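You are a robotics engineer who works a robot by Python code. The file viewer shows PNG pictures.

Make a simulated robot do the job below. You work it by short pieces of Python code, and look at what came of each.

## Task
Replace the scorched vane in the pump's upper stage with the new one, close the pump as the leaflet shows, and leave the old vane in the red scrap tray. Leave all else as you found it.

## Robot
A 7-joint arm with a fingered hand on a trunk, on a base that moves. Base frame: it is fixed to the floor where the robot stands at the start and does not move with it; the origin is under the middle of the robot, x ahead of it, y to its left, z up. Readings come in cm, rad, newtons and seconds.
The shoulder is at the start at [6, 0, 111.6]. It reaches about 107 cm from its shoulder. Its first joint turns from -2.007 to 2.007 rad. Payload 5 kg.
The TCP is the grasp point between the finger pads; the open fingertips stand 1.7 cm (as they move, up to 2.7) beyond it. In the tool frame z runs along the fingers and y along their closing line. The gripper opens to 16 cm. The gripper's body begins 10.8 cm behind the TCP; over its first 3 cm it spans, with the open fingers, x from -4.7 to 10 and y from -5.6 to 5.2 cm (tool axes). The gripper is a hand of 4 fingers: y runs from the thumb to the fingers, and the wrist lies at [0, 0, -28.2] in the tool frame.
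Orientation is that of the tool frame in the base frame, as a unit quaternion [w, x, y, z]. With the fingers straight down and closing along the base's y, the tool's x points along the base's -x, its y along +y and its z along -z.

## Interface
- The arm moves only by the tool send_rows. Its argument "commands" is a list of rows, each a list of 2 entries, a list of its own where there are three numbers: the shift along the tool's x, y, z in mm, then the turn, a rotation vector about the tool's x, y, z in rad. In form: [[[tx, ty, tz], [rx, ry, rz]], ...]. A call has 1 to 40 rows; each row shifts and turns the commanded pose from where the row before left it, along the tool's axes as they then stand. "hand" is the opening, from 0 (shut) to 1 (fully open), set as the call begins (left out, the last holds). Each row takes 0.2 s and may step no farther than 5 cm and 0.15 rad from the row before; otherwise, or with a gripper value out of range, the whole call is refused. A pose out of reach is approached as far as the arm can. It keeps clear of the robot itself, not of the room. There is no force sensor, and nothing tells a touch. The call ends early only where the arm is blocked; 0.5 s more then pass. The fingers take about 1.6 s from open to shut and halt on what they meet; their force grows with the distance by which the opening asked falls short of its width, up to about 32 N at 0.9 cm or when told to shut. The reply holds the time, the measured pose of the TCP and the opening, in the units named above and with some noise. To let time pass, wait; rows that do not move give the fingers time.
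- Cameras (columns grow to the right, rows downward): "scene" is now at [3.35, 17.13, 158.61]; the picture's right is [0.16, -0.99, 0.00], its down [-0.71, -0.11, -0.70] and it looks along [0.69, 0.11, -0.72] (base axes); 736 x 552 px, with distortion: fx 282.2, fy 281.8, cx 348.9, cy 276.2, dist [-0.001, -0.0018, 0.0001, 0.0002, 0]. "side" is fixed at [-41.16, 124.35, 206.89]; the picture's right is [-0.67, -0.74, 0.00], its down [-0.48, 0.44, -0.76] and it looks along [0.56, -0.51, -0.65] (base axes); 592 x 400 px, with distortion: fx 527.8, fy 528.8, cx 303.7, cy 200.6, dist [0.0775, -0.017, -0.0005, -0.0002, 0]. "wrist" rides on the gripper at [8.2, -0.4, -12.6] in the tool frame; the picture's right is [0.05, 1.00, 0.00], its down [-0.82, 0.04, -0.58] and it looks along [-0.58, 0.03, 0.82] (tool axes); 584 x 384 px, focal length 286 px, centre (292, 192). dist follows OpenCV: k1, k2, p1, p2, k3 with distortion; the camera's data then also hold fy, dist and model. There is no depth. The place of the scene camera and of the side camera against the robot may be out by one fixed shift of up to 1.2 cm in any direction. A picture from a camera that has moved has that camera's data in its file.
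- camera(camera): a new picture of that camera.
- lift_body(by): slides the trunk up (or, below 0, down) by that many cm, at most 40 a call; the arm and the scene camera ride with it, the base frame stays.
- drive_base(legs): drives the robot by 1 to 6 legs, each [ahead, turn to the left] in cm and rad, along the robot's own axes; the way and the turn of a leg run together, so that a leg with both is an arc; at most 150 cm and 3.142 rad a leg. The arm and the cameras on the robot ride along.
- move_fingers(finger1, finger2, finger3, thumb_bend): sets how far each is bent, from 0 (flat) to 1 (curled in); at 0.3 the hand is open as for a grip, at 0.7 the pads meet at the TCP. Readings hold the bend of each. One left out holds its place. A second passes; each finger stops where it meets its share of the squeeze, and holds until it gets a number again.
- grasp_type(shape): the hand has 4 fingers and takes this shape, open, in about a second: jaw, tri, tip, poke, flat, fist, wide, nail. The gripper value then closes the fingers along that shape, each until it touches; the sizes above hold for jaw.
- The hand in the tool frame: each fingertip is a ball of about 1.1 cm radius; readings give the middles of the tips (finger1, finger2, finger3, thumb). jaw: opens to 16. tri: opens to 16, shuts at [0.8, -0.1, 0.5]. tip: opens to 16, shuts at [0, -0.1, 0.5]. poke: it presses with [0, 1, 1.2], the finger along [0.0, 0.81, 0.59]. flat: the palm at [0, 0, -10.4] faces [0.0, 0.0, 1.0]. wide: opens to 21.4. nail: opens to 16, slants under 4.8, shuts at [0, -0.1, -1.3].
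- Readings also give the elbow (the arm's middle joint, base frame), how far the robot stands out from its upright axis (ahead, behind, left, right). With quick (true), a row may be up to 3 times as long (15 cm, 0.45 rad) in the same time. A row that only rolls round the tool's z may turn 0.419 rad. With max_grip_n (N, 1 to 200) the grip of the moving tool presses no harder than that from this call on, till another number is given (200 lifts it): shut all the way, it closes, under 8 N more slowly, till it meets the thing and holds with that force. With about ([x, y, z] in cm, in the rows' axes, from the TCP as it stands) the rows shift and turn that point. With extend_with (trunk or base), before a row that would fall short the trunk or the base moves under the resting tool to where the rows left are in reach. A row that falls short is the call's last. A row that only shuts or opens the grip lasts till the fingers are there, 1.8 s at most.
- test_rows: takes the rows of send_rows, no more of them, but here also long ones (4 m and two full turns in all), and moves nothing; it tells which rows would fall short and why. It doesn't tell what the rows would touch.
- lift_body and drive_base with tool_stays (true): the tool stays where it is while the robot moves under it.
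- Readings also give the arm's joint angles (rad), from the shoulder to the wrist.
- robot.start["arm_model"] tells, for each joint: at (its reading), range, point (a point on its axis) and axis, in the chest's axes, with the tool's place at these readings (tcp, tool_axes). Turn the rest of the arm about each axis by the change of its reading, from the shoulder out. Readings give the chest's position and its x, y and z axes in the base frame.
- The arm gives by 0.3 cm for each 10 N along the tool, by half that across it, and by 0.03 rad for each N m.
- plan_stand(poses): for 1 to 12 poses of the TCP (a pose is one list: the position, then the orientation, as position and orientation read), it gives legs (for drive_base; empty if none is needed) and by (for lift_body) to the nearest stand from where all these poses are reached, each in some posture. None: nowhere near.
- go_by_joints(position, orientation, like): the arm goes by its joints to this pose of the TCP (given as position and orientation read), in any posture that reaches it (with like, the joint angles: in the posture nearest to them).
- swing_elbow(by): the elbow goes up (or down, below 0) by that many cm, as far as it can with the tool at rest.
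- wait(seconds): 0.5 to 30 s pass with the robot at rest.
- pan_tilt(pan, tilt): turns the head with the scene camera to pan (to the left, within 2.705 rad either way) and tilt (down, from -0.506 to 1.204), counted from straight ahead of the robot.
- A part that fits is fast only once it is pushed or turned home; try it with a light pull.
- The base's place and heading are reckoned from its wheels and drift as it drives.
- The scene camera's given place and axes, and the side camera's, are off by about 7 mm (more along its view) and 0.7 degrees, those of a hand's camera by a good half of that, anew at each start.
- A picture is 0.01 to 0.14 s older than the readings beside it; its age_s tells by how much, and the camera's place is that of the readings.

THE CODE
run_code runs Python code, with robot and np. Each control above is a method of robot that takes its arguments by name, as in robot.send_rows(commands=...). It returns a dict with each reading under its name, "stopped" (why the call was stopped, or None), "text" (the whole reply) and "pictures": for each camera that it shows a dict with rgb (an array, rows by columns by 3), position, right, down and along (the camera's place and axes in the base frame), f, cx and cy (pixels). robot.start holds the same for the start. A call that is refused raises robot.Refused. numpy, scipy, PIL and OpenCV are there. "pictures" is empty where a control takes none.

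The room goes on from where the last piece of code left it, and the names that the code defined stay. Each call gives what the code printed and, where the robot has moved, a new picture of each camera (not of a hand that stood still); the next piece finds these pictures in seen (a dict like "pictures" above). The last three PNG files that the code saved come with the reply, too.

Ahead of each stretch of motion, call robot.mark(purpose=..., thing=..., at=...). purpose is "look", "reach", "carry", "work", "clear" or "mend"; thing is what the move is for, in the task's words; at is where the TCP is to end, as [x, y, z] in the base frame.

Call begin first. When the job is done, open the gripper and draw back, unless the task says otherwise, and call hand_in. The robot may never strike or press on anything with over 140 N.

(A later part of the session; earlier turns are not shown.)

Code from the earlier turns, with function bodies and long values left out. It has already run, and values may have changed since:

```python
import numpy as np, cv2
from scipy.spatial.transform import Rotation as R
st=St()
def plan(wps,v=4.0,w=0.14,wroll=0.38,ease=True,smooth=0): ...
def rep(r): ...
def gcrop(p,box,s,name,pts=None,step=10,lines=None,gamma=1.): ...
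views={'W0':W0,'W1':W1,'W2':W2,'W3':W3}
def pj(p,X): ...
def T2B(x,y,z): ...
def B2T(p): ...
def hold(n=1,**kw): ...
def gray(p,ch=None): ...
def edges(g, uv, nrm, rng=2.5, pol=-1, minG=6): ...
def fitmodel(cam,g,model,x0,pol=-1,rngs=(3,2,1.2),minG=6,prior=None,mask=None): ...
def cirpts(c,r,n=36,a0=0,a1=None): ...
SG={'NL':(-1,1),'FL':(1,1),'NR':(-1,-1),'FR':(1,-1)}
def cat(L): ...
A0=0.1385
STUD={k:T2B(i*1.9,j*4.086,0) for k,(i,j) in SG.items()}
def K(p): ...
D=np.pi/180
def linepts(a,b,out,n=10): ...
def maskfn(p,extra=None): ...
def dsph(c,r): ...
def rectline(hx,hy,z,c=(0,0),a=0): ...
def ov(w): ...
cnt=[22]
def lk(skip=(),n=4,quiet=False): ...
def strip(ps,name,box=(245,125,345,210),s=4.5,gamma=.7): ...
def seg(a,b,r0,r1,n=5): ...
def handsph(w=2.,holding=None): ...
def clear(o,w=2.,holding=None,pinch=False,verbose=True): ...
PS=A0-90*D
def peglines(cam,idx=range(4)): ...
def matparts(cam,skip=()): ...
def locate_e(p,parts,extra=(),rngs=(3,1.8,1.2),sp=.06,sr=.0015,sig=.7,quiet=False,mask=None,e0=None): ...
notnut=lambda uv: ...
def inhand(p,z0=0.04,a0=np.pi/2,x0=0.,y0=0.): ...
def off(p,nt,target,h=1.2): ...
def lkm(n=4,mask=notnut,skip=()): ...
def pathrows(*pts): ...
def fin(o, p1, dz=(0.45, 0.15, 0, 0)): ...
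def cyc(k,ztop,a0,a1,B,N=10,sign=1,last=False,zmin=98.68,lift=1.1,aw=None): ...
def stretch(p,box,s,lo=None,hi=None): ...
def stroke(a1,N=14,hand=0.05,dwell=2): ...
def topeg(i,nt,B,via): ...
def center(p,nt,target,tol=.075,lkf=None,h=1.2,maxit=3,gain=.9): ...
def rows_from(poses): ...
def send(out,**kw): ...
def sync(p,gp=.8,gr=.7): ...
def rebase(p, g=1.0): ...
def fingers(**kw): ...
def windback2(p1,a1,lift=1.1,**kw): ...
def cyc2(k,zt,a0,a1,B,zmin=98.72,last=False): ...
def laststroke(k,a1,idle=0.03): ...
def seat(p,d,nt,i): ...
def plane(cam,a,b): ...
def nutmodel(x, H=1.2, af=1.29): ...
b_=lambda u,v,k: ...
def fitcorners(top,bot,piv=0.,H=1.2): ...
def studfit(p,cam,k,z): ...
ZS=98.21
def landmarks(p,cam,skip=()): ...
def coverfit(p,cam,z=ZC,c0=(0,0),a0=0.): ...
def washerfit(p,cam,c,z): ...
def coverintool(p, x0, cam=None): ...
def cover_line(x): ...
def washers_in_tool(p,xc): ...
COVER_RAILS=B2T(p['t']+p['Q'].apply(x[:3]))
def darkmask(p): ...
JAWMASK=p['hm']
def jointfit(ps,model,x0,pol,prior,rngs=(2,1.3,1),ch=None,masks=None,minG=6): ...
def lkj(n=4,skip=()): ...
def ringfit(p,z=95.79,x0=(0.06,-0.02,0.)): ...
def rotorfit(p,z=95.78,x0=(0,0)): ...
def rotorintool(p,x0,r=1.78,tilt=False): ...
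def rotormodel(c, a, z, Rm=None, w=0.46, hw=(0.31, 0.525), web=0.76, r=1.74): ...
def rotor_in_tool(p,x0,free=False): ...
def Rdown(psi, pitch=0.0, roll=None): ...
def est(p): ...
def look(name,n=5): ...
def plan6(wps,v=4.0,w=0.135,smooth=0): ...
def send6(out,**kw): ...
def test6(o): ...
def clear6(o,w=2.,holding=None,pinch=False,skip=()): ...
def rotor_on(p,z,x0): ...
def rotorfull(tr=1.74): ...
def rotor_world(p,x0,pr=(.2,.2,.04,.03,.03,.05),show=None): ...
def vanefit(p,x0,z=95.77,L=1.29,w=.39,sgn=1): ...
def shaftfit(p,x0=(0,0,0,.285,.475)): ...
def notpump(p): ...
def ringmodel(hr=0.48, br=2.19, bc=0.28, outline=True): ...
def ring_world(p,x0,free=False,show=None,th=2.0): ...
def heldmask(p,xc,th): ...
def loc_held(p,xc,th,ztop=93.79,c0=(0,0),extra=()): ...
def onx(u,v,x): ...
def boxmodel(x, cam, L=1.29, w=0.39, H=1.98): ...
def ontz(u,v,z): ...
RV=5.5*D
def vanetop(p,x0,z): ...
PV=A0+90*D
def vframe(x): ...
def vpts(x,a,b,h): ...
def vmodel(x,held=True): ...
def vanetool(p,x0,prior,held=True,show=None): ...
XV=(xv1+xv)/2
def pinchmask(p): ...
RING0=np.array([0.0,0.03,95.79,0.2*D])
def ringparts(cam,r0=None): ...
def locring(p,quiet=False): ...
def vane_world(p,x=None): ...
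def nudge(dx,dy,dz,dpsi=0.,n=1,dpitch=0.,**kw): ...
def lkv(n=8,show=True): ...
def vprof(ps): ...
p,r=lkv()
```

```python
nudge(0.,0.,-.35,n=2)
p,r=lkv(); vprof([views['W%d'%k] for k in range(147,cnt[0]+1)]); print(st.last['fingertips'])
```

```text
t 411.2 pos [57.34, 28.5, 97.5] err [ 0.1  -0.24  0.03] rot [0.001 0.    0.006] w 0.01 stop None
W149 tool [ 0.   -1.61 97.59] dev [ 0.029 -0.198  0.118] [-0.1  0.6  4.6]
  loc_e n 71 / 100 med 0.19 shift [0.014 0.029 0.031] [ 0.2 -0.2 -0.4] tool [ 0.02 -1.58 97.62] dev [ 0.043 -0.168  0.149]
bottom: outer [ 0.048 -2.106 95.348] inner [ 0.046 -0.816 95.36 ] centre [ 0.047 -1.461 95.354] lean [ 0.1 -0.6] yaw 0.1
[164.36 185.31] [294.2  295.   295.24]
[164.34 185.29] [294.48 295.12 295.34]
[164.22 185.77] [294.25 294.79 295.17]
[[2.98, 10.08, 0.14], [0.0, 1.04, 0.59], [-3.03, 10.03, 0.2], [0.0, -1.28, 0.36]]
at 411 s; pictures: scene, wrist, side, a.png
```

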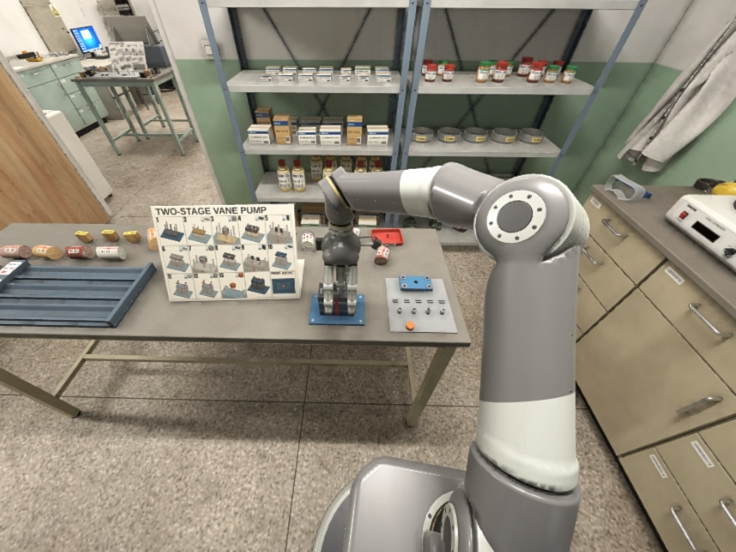

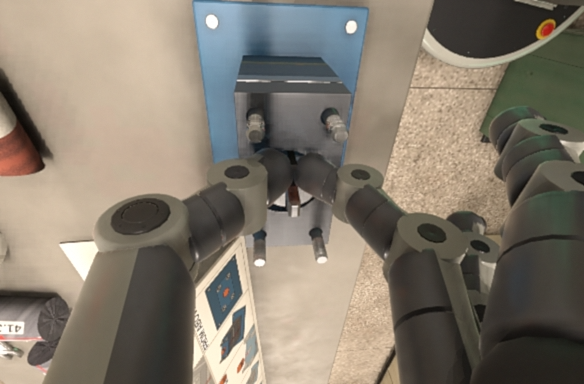

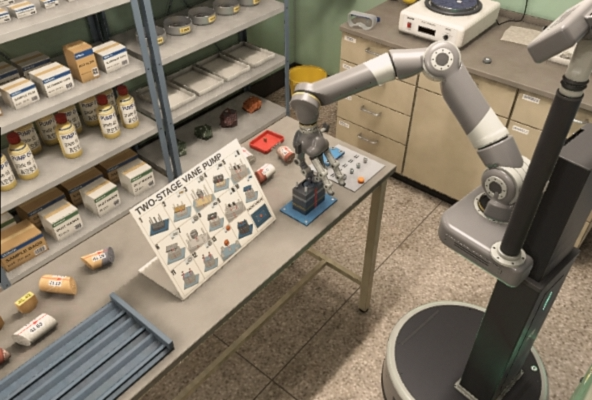

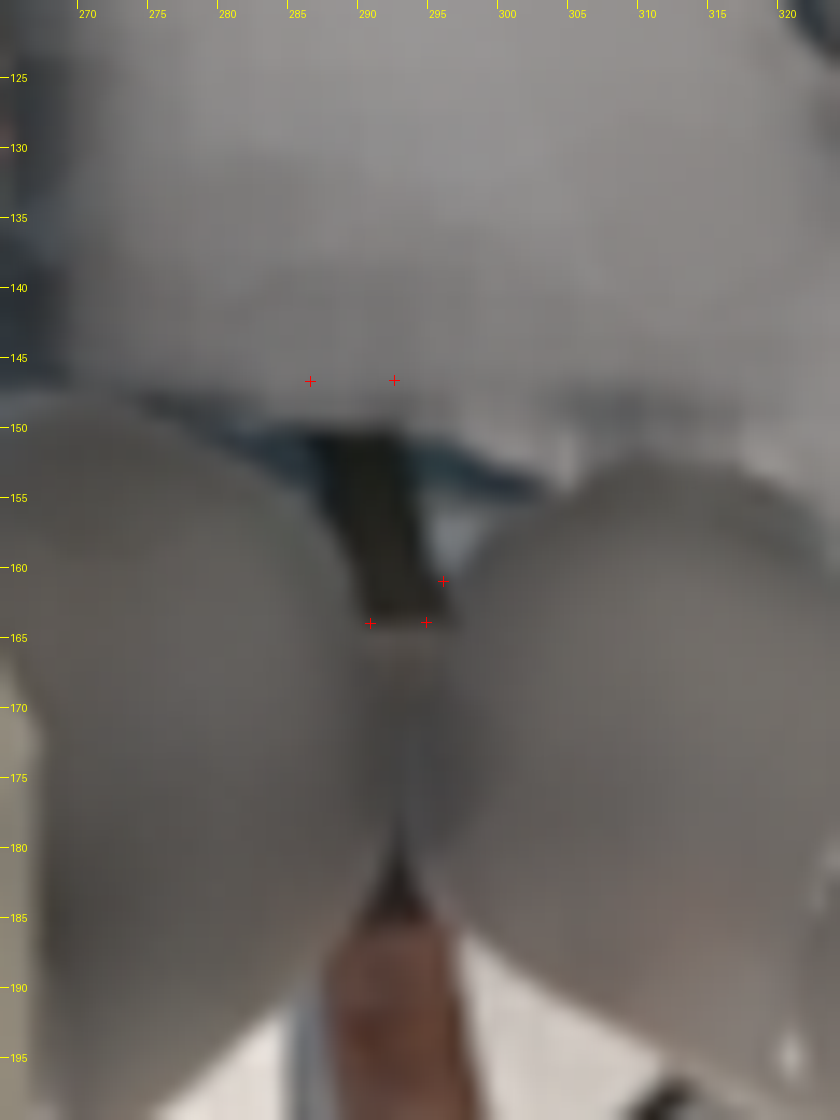

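```python
robot.mark(purpose='clear',thing='new vane',at=list(T2B(0,-1.6,101.4)))
hold(2,hand=0.12)
cnt[0]+=1; p=look('W%d'%cnt[0],8); locring(p); c=p['cam']; print(st.last['fingertips'])
top=[T2B(.02+a*.19,-1.41+b*.645,95.75) for a,b in((-1,-1),(1,-1),(1,1),(-1,1))]
gcrop(p,(255,120,335,220),11,'a.png',step=5,gamma=.7,pts=list(pj(c,np.array(top))))
```

```text
t 412.9 pos [57.32, 28.63, 97.7] err [ 0.08 -0.11  0.23] rot [ 0.002 -0.001  0.005] w 2.36 stop None
W150 tool [ 0.03 -1.56 97.63] dev [ 0.051 -0.146  0.158] [ 0.5 -1.3  5. ]
  loc_e n 76 / 99 med 0.19 shift [-0.01  -0.056  0.063] [ 0.6  0.  -0.4] tool [ 0.01 -1.62 97.69] dev [ 0.041 -0.202  0.222]
[[3.05, 12.38, -1.51], [-0.03, 1.99, 0.54], [-3.02, 12.44, -1.49], [0.0, -2.56, 0.38]]
at 413 s; pictures: scene, wrist, side, a.png
```

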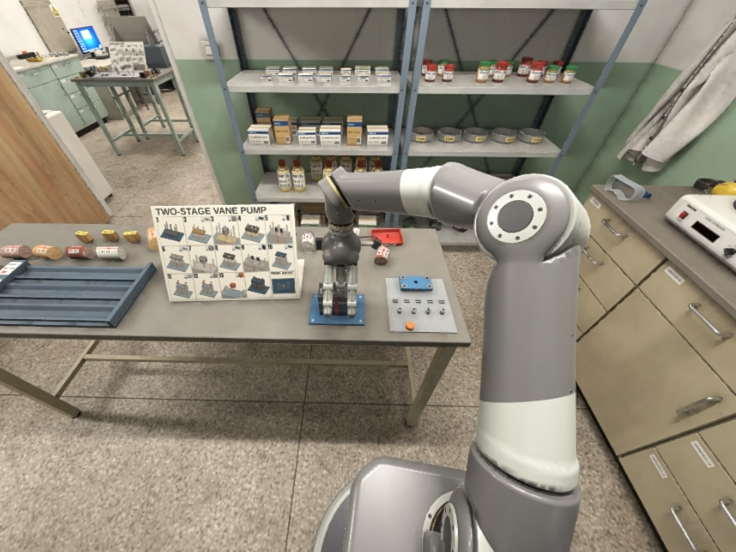

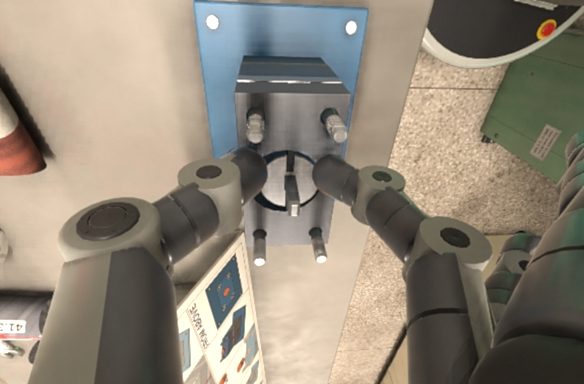

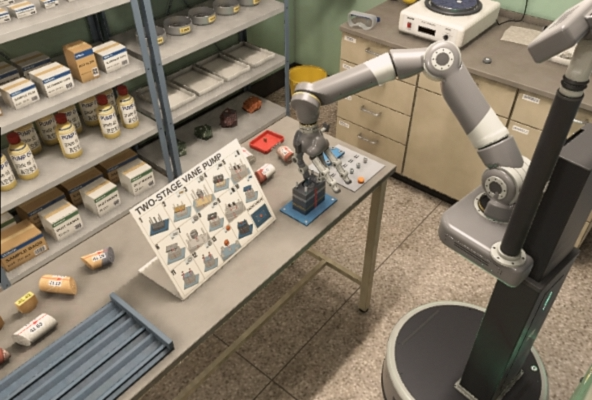

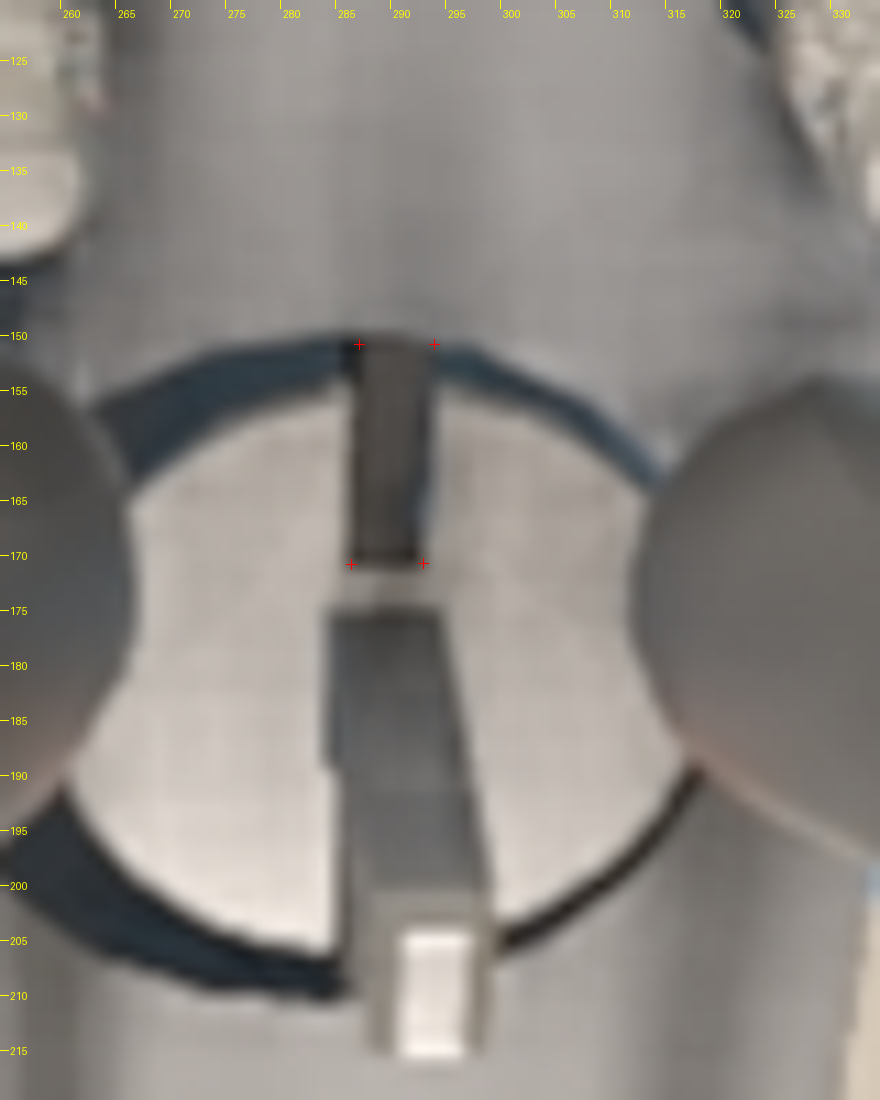

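```python
send6(plan6([(T2B(0.0,-1.6,99.8),PV,0,RV*.7),(T2B(0.2,-2.6,101.8),PV-6*D,0,RV*.3)],v=2.6,smooth=.6))
r=robot.grasp_type(shape='jaw'); rep(r)
p=lk(n=8); gcrop(p,(235,70,355,210),8,'a.png',step=10,gamma=1.)
CR_=COVER_RAILS; CG=(CR_[0]+.06,CR_[1]-.02)
robot.mark(purpose='reach',thing='pump cover',at=list(T2B(*CG,88.7)))
o=plan6([(T2B(5.5,-15,101.8),A0,0,0),(T2B(*CG,96.5),PS,0,0),(T2B(*CG,91.2),PS,0,0)],v=3.8,smooth=1.5)
print([(*map(float,B2T(a[:3])),round((a[3]-A0)/D)) for a in o]); test6(o)
```

```text
t 413.8 pos [57.54, 27.6, 102.0] err [-0.06  0.01  0.2 ] rot [ 0.002 -0.002  0.003] w 1.87 stop None
t 414.7 pos [57.55, 27.6, 102.0] err [-0.05  0.01  0.2 ] rot [ 0.003 -0.     0.003] w 15.95 stop None
W151 tool [  0.19  -2.54 101.96] dev [-0.017  0.058  0.165] [ 3.6 -1.5  2.4]
  loc ['bNR', 'bFR', 'sNL', 'sFL', 'sNR', 'sFR'] shift [ 0.058 -0.051 -0.007] res 0.6 tool [  0.24  -2.6  101.96] dev [0.041 0.007 0.158]
[(0.41, -3.1, 101.8, 81), (0.81, -4.03, 101.8, 74), (1.28, -5.13, 101.8, 67), (1.75, -6.23, 101.8, 59), (2.22, -7.34, 101.8, 52), (2.7, -8.44, 101.8, 44), (3.17, -9.54, 101.8, 37), (3.64, -10.64, 101.8, 30), (4.11, -11.74, 101.8, 22), (4.58, -12.84, 101.8, 15), (5.05, -13.94, 101.8, 7), (5.51, -15.01, 101.73, 0), (5.92, -15.93, 101.34, -8), (6.33, -16.82, 100.9, -15), (6.73, -17.71, 100.46, -23), (7.14, -18.6, 100.02, -30), (7.54, -19.49, 99.58, -38), (7.94, -20.38, 99.14, -45), (8.35, -21.26, 98.71, -53), (8.75, -22.15, 98.27, -60), (9.16, -23.04, 97.83, -67), (9.56, -23.93, 97.39, -75), (9.97, -24.82, 96.95, -82), (10.37, -25.7, 95.96, -90), (10.38, -25.73, 92.85, -90), (10.38, -25.73, 91.2, -90)]
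26 every row is in reach
fingertips at the last pose, as now bent (base frame): [[79.7, 10.3, 90.8], [79.6, 7.2, 90.6], [80.5, 4.3, 90.8], [62.2, 4.7, 90.7]]
at 415 s; pictures: scene, wrist, side, a.png
```

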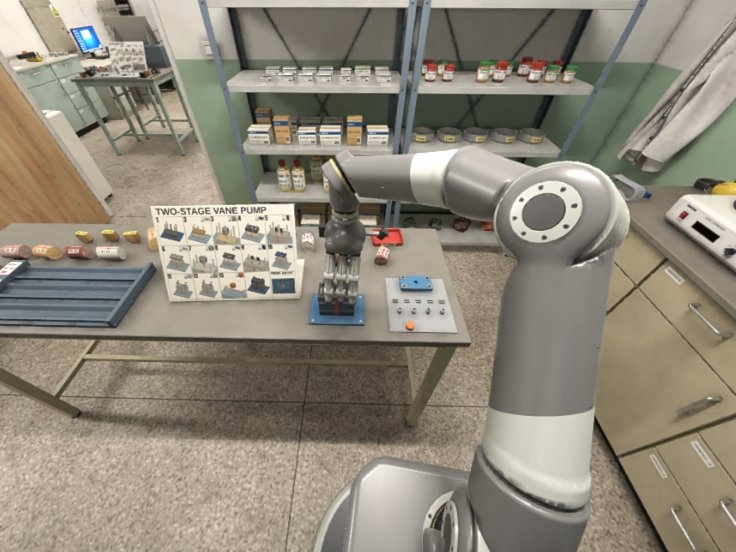

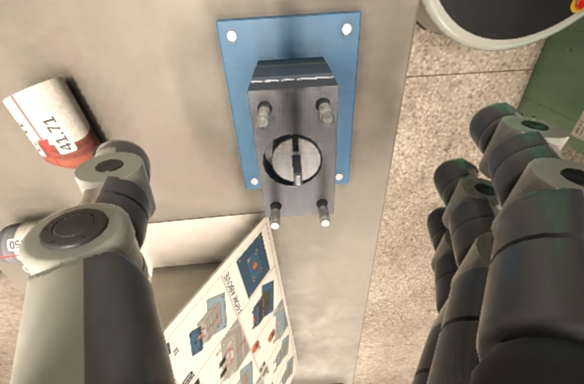

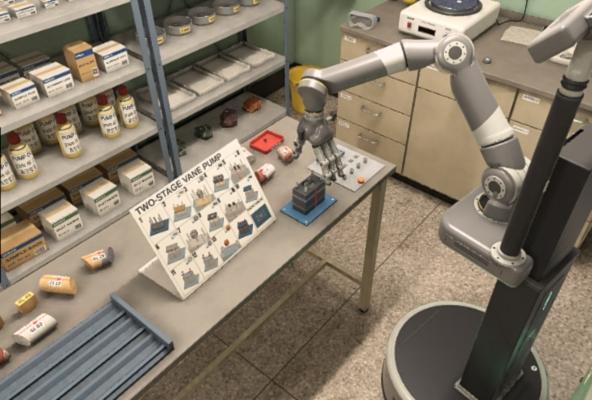

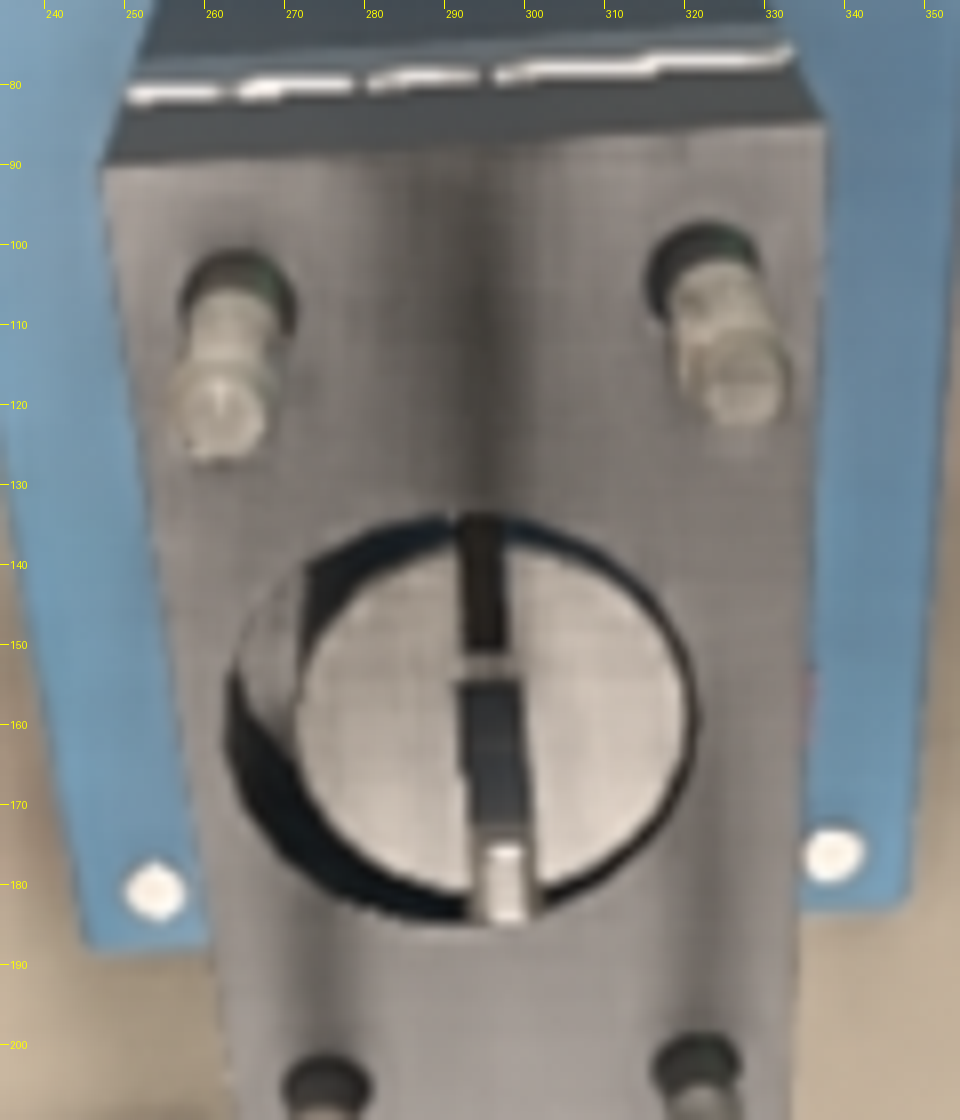

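```python
send6(o,hand=0.44)
cnt[0]+=1; p=look('W%d'%cnt[0],8); p['hm']=JAWMASK; locate_e(p,matparts(K(p)),mask=lambda uv:(uv[:,0]<225)|(uv[:,0]>375))
def covermodel(hr=.47,sr=.55):
    L=[cirpts([0,0,0],sr,20)]
    for s in(-1,1): L+=[linepts([s*2.86,-5.255,0],[s*2.86,5.255,0],[s,0,0],24),linepts([-2.86,s*5.255,0],[2.86,s*5.255,0],[0,s,0],14)]
    return cat(L)
def cover_world(p,x0,show=None,pr=(.2,.2,.15,.02,.02,.03),th=1.2,wz=.18):
    def mdl(x):
        Rm=R.from_euler('z',A0)*R.from_rotvec(x[3:6]); return tuple(Rm.apply(q)+T2B(*x[:3]) for q in covermodel(sr=x[6]))
    x,i=fitmodel(p['cam'],gray(p),mdl,list(x0)+[.58],pol=0,rngs=(2,1.3,1),prior=list(pr)+[.1],minG=3,mask=maskfn(p))
    b=x[:3]+R.from_rotvec(x[3:6]).apply([0,0,-th]); print('cover top',x[:3].round(3),'rot deg',(x[3:6]/D).round(2),'bottom',b.round(3),x[6].round(2),i['n'],round(i['rms'],2))
    Rm=R.from_euler('z',A0)*R.from_rotvec(x[3:6]); out={}; pts=[pj(p['cam'],mdl(x)[0])]
    for k,(i_,j_) in SG.items():
        f=lambda w,r=None:tuple(Rm.apply(q)+T2B(*x[:3]) for q in cirpts([i_*1.9+w[0],j_*4.086+w[1],wz],w[2],36))
        w,inf=fitmodel(p['cam'],p['f32'][...,0],f,[0,0,.92],rngs=(3,1.5,1),prior=[.3,.3,.02],mask=maskfn(p))
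        h,inf2=fitmodel(p['cam'],gray(p),f,[w[0],w[1],.45],pol=1,rngs=(1.6,1.2,1),prior=[.3,.3,.03],mask=maskfn(p))
        print('  washer',k,'rim',w.round(3),inf['n'],'hole',h.round(3),inf2['n']); out[k]=(w,h); pts+=[pj(p['cam'],f(w)[0][::2]),pj(p['cam'],f(h)[0][::3])]
    if show: gcrop(p,(215,30,385,260),5.5,show,step=10,gamma=.9,pts=list(np.vstack(pts)))
    return x,out
xc,wo=cover_world(p,[*CR_,0,0,0],show='a.png')
for k in ('W93',): cover_world(views[k],[*CR_,0,0,0])
```

```text
t 420.4 pos [70.94, 6.24, 91.17] err [ 0.06  0.16 -0.03] rot [0.003 0.003 0.006] w 7.03 stop None
W152 tool [ 10.37 -25.63  91.19] dev [-0.022  0.102 -0.007] [2.7 2.5 4.1]
  loc_e n 40 / 51 med 0.18 shift [-0.03   0.063 -0.033] [ 0.2  0.3 -0.4] tool [ 10.35 -25.56  91.16] dev [-0.052  0.165 -0.04 ]
cover top [ 10.374 -25.68   88.791] rot deg [ 0.59 -0.02  0.13] bottom [ 10.374 -25.667  87.591] 0.65 88 0.14
  washer NL rim [-0.007 -0.087  0.902] 35 hole [-0.003 -0.082  0.445] 35
  washer FL rim [-0.031 -0.094  0.905] 36 hole [-0.035 -0.075  0.444] 34
  washer NR rim [-0.024 -0.111  0.909] 36 hole [-0.039 -0.143  0.439] 35
  washer FR rim [-0.048 -0.119  0.911] 33 hole [-0.035 -0.146  0.438] 31
cover top [ 10.315 -25.715  88.666] rot deg [ 0.04 -0.32  0.13] bottom [ 10.321 -25.715  87.466] 0.65 82 0.12
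  washer NL rim [-0.011 -0.101  0.908] 33 hole [-0.01  -0.099  0.459] 33
  washer FL rim [-0.004 -0.102  0.908] 36 hole [-0.004 -0.071  0.44 ] 33
  washer NR rim [-0.021 -0.135  0.909] 34 hole [-0.03  -0.162  0.447] 34
  washer FR rim [-0.036 -0.125  0.91 ] 31 hole [-0.031 -0.138  0.434] 36
at 420 s; pictures: scene, wrist, side, a.png
```

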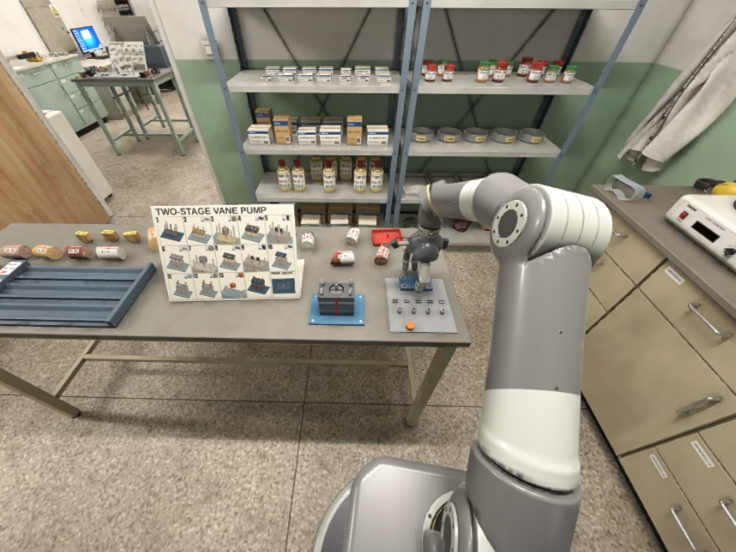

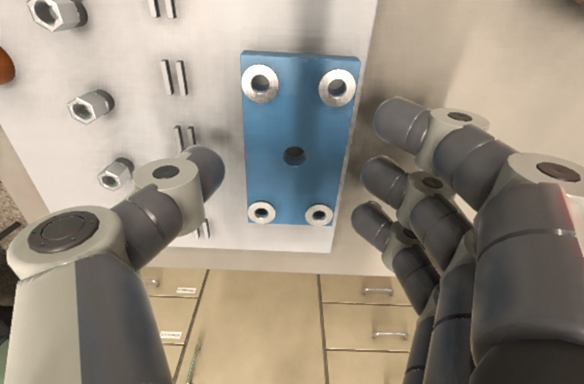

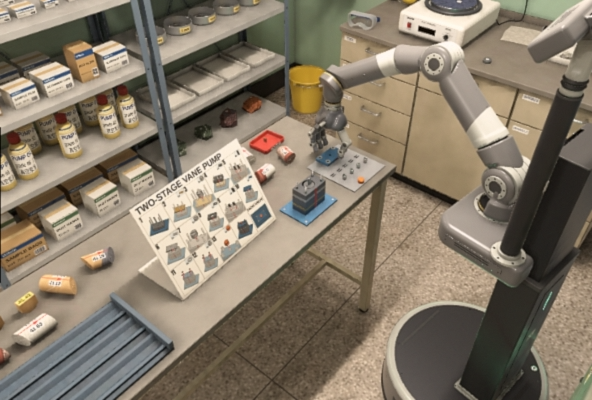

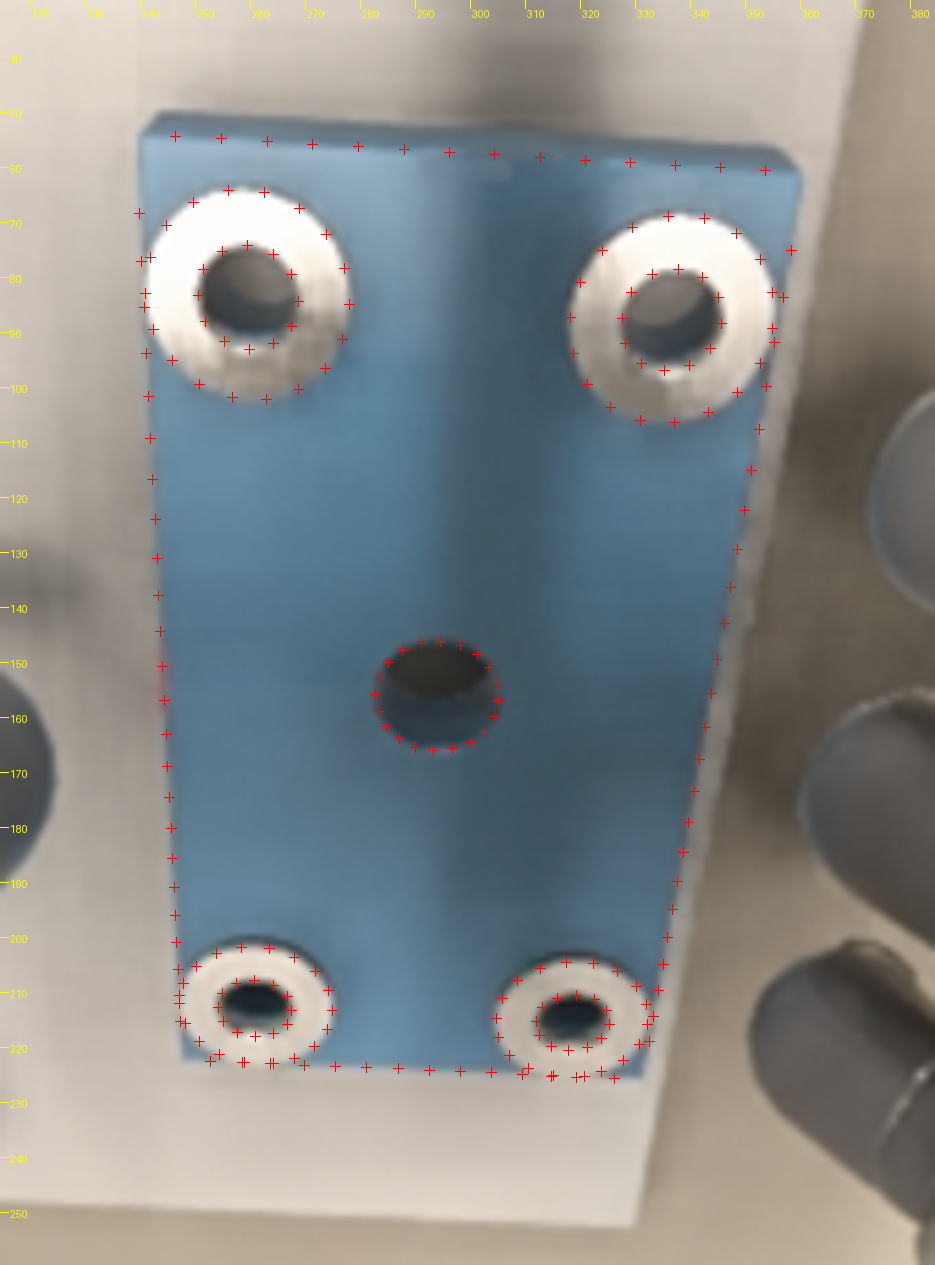

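```python
sync(p,.55)
CG=(10.42,-25.72)
send(pathrows(*[T2B(*CG,z) for z in (90.2,89.3,88.85,88.72)]))
cnt[0]+=1; p=look('W%d'%cnt[0],6); p['hm']=JAWMASK; locate_e(p,matparts(K(p)),mask=lambda uv:(uv[:,0]<225)|(uv[:,0]>375))
x,i=coverintool(p,[0,-.06,.05,0,0,0]); print(x.round(3),i['n'],i['rms'])
```

```text
t 421.5 pos [71.17, 5.99, 88.95] err [ 0.25 -0.11  0.23] rot [0.004 0.002 0.006] w 7.03 stop None
W153 tool [ 10.61 -25.83  88.89] dev [ 0.204 -0.079  0.174] [2.9 0.6 4.8]
  loc_e n 27 / 41 med 0.18 shift [0.006 0.02  0.003] [-0.1  0.1  0.1] tool [ 10.62 -25.81  88.9 ] dev [ 0.21  -0.058  0.177]
[ 0.026 -0.083  0.117  0.003 -0.016  0.01 ] 30 0.10624134982256866
at 422 s; pictures: scene, wrist, side
```

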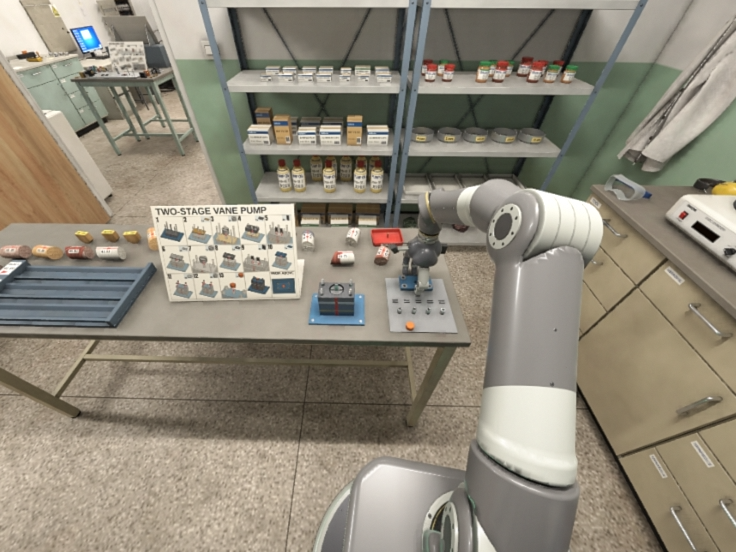

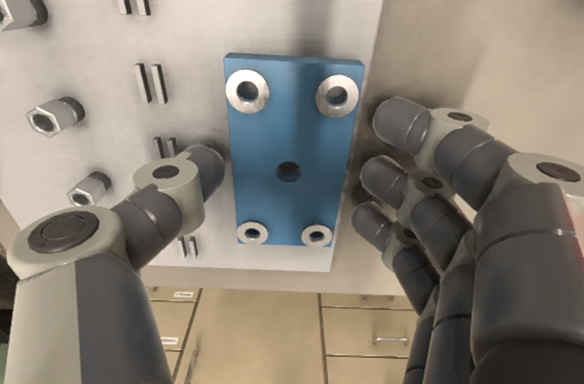

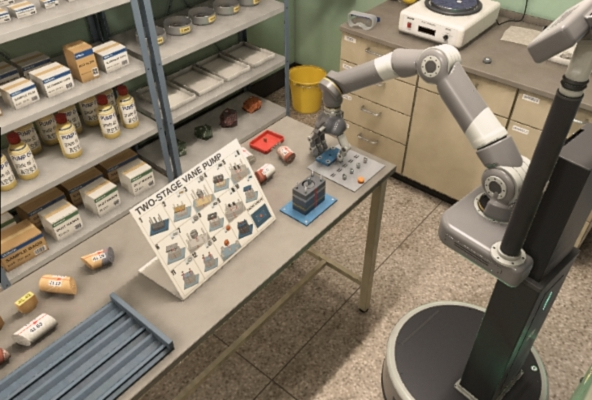

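```python
nudge(-.14,.05,-.14,-.2*D)
cnt[0]+=1; p=look('W%d'%cnt[0],6); p['hm']=JAWMASK; locate_e(p,matparts(K(p)),mask=lambda uv:(uv[:,0]<225)|(uv[:,0]>375))
x,i=coverintool(p,[0.05,-.1,.05,0,0,0]); print(x.round(3),i['n'],i['rms'],st.last['fingertips'])
```

```text
t 422.2 pos [70.83, 5.95, 88.8] err [ 0.06 -0.18  0.22] rot [-0.006 -0.    -0.001] w 7.03 stop None
W154 tool [ 10.28 -25.81  88.72] dev [ 0.021 -0.141  0.144] [-5.2  0.7 -0.2]
  loc_e n 29 / 43 med 0.21 shift [ 0.143  0.01  -0.032] [-0.4 -0.6 -0.3] tool [ 10.42 -25.82  88.69] dev [ 0.164 -0.131  0.112]
[ 0.113 -0.107  0.012 -0.003  0.012 -0.006] 73 0.11526863508488393 [[3.04, 4.53, 0.65], [0.02, 4.57, 0.62], [-3.0, 4.66, 0.69], [0.02, -4.78, 0.46]]
at 422 s; pictures: scene, wrist, side
```

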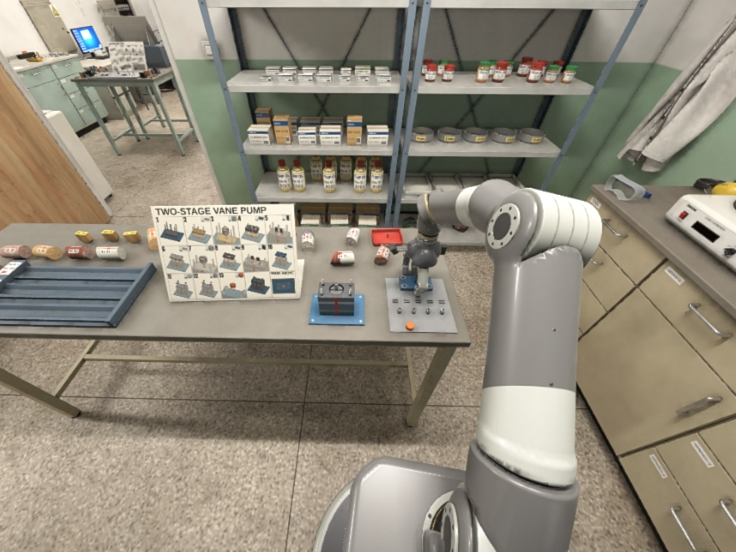

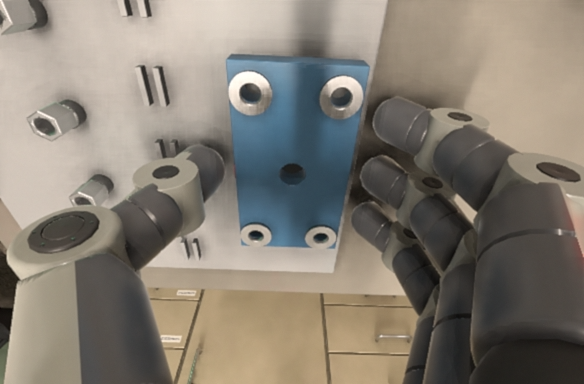

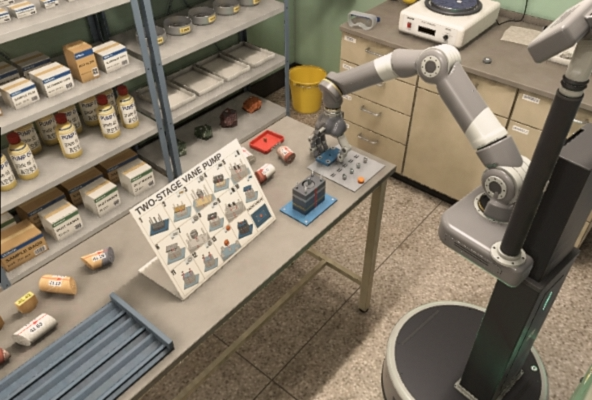

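```python
robot.mark(purpose='carry',thing='pump cover',at=list(T2B(0.08,-0.04,96.95)))
hold(1,hand=0.,max_grip_n=7)
print(st.last['fingertips'])
c_=B2T(st.p); ps_=st.psi
o1=np.array([np.r_[T2B(c_[0],c_[1],z),ps_,0] for z in (c_[2],c_[2]+.3,c_[2]+1.2)])
p0=st.p.copy(); st.p=o1[-1][:3].copy()
o2=plan([(T2B(10.3,-25.6,95.5),PS),(T2B(6.,-15.,101.7),PS),(T2B(0.1,-0.1,101.5),PS),(T2B(0.08,-0.05,100.1),PS)],v=2.8,smooth=1.2); st.p=p0
o=np.vstack([o1,o2]); print([tuple(map(float,B2T(a[:3]))) for a in o])
send(o,hand=0.,max_grip_n=14)
p=lkj(8); xt,i=coverintool(p,[0.11,-.07,.03,0,0,0]); print(xt.round(3),i['n'],i['rms'])
gcrop(p,(180,0,420,330),3.6,'a.png',step=20,gamma=.9)
```

```text
t 423.7 pos [70.83, 5.95, 88.77] err [ 0.06 -0.18  0.19] rot [-0.006 -0.    -0.001] w 5.47 stop None
[[2.99, 3.66, 0.6], [0.0, 3.7, 0.57], [-2.99, 3.72, 0.64], [0.0, -4.0, 0.44]]
[(10.28, -25.67, 88.58), (10.28, -25.67, 88.88), (10.28, -25.67, 89.78), (10.28, -25.66, 90.96), (10.29, -25.63, 93.2), (10.14, -25.22, 95.69), (9.28, -23.09, 96.97), (8.41, -20.95, 98.22), (7.54, -18.81, 99.47), (6.67, -16.66, 100.73), (5.77, -14.43, 101.69), (4.81, -11.98, 101.66), (3.84, -9.54, 101.63), (2.87, -7.1, 101.59), (1.9, -4.65, 101.56), (0.93, -2.21, 101.53), (0.14, -0.2, 101.26), (0.08, -0.05, 100.1)]
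t 427.8 pos [57.1, 29.85, 100.19] err [-0.03 -0.25  0.09] rot [ 0.002 -0.001  0.003] w 5.35 stop None
W155 tool [  0.01  -0.25 100.2 ] dev [-0.043 -0.209  0.102] [1.8 0.2 2.6]
  loc [] shift [0. 0. 0.] res None tool [  0.01  -0.25 100.2 ] dev [-0.043 -0.209  0.102]
[ 0.106 -0.107  0.035 -0.002  0.014 -0.004] 63 0.1378396121975617
at 428 s; pictures: scene, wrist, side, a.png
```

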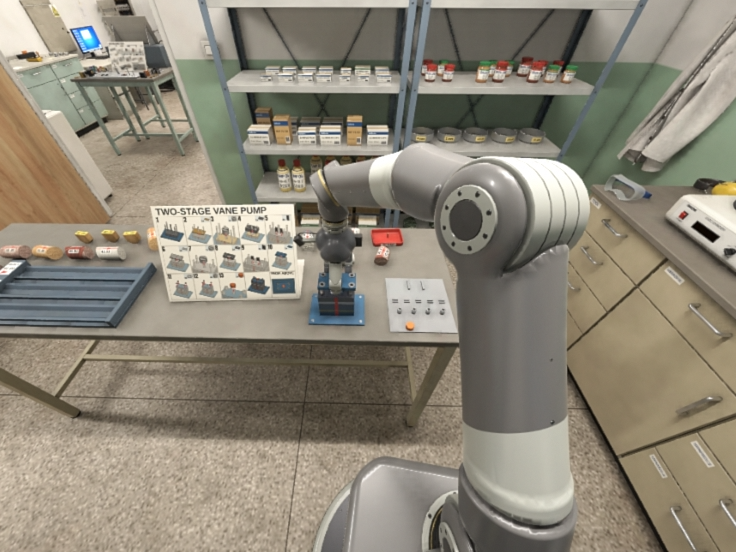

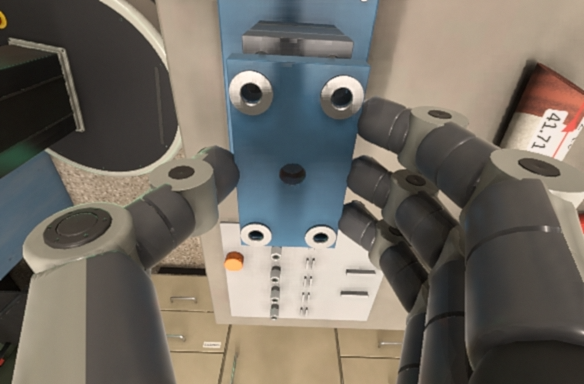

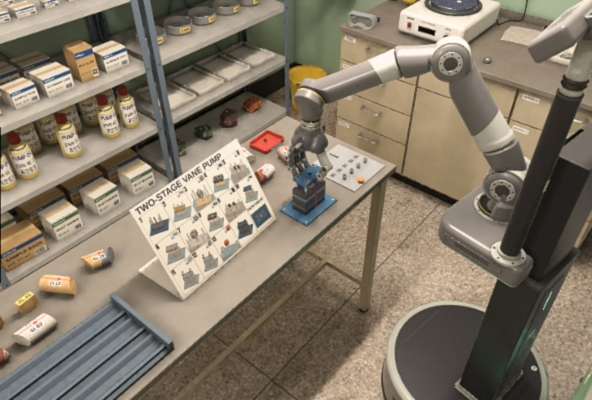

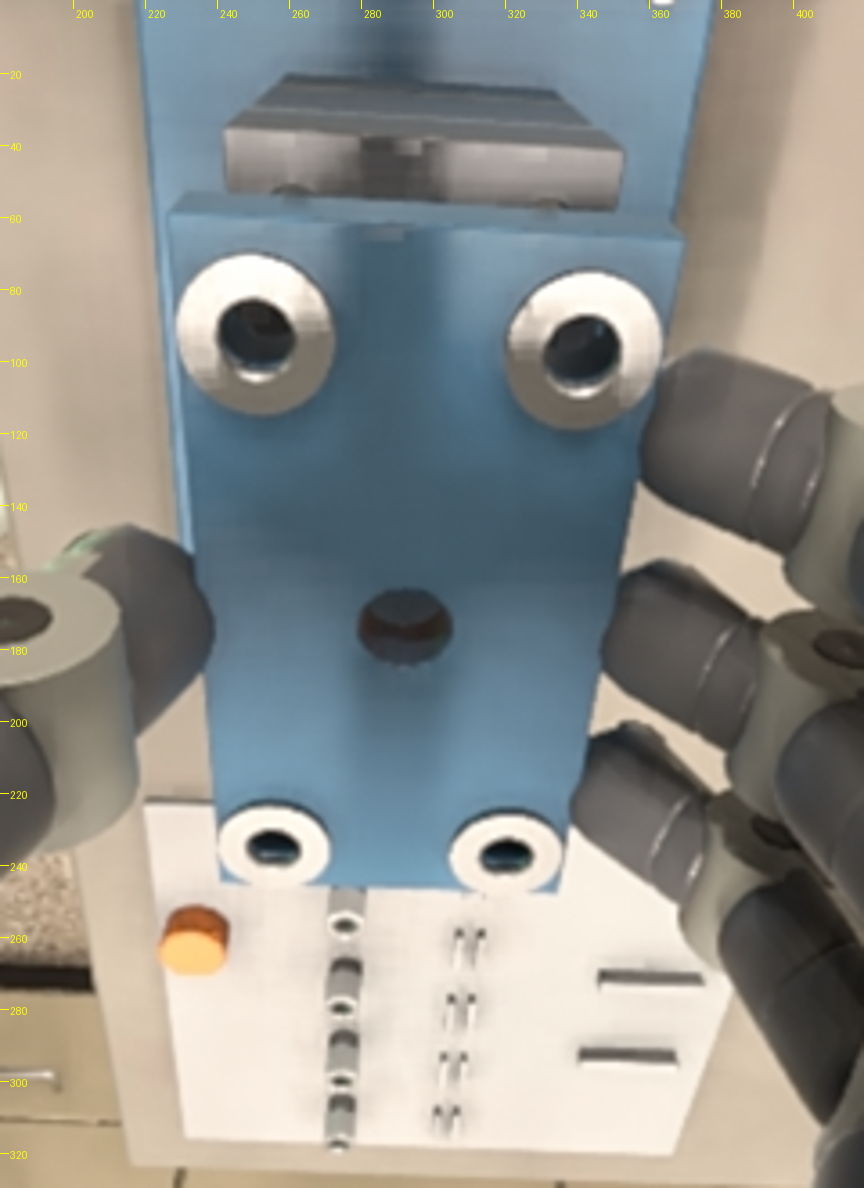

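```python
def loc_cover(p,xt,show='a.png',extra=()):
    hm=heldmask(p,xt,1.2); Rm=R.from_euler('z',A0+RING0[3]); f=lambda M:tuple(Rm.apply(q)+T2B(*RING0[:3]) for q in M)
    parts=[(f(linepts([-2.855,5.255,0],[2.855,5.255,0],[0,1,0],24)),-1)]+[(f(linepts([s*2.855,3.6,0],[s*2.855,5.255,0],[s,0,0],22)),0) for s in(-1,1)]+matparts(K(p))
    locate_e(p,parts,extra=extra,mask=hm,sig=.6)
    cs=np.array([Rm.apply([s*2.855,5.255,0])+T2B(*RING0[:3]) for s in(-1,1)])
    if show: gcrop(p,(225,15,375,125),8,show,step=10,pts=list(pj(p['cam'],np.vstack([cs]+[STUD[k]+[0,0,ZS] for k in('NL','FL')]))))
    t=B2T(p['t']); return cover_world(p,[t[0]+xt[1],t[1]+xt[0],t[2]-xt[2],0,0,0],wz=.21)
xc,wo=loc_cover(p,xt)
```

```text
loc_e n 142 / 183 med 0.15 shift [ 0.097 -0.115 -0.052] [1.2 0.  0.4] tool [  0.09  -0.38 100.15] dev [ 0.055 -0.325  0.05 ]
cover top [ -0.009  -0.258 100.138] rot deg [0.91 0.52 0.43] bottom [-0.02  -0.239 98.938] 0.66 76 0.18
  washer NL rim [-0.    -0.074  0.902] 36 hole [-0.006 -0.052  0.431] 32
  washer FL rim [-0.021 -0.091  0.906] 35 hole [-0.023 -0.066  0.434] 35
  washer NR rim [-0.027 -0.075  0.905] 31 hole [-0.032 -0.094  0.433] 36
  washer FR rim [-0.059 -0.109  0.91 ] 32 hole [-0.047 -0.129  0.43 ] 36
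at 428 s; pictures: a.png
```

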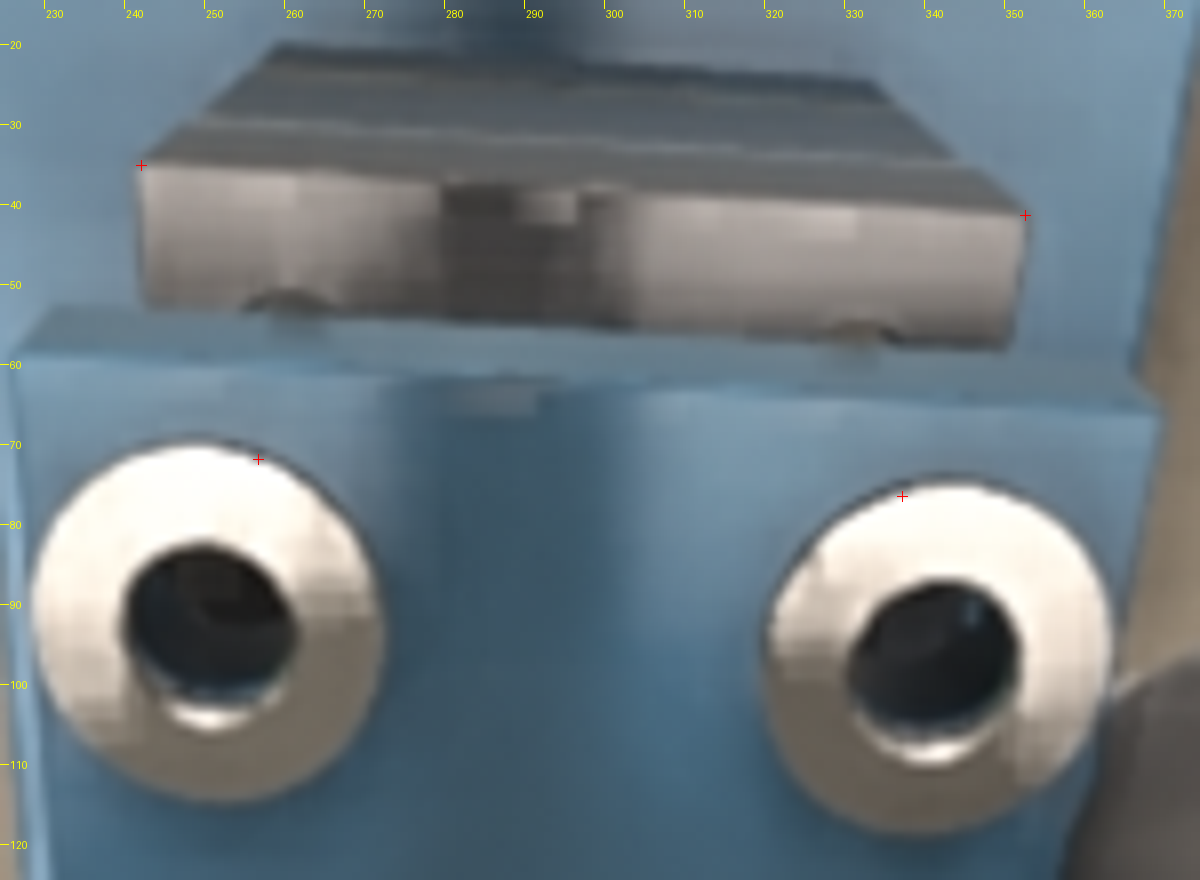

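```python
nudge(.02,.21,-.45,-.3*D,n=2)
p=lkj(8); xt,i=coverintool(p,xt); print(xt.round(3)); xc,wo=loc_cover(p,xt)
```

```text
t 428.6 pos [57.2, 30.17, 99.68] err [ 0.08 -0.14  0.03] rot [0.    0.    0.001] w 5.35 stop None
W156 tool [ 0.14  0.04 99.69] dev [ 0.057 -0.114  0.045] [0.2 0.5 0.4]
  loc [] shift [0. 0. 0.] res None tool [ 0.14  0.04 99.69] dev [ 0.057 -0.114  0.045]
[ 0.105 -0.109  0.038 -0.004  0.014 -0.004]
  loc_e n 124 / 173 med 0.17 shift [ 0.023 -0.102 -0.053] [1.4 0.1 0.7] tool [ 0.15 -0.07 99.64] dev [ 0.08  -0.217 -0.008]
cover top [ 0.051  0.054 99.628] rot deg [0.86 0.48 0.02] bottom [ 0.04   0.072 98.428] 0.65 80 0.19
  washer NL rim [ 0.002 -0.072  0.903] 36 hole [-0.003 -0.036  0.44 ] 35
  washer FL rim [-0.02  -0.088  0.906] 36 hole [-0.037 -0.057  0.44 ] 34
  washer NR rim [-0.026 -0.078  0.906] 31 hole [-0.037 -0.108  0.441] 35
  washer FR rim [-0.057 -0.112  0.912] 34 hole [-0.047 -0.136  0.438] 36
at 429 s; pictures: scene, wrist, side, a.png
```

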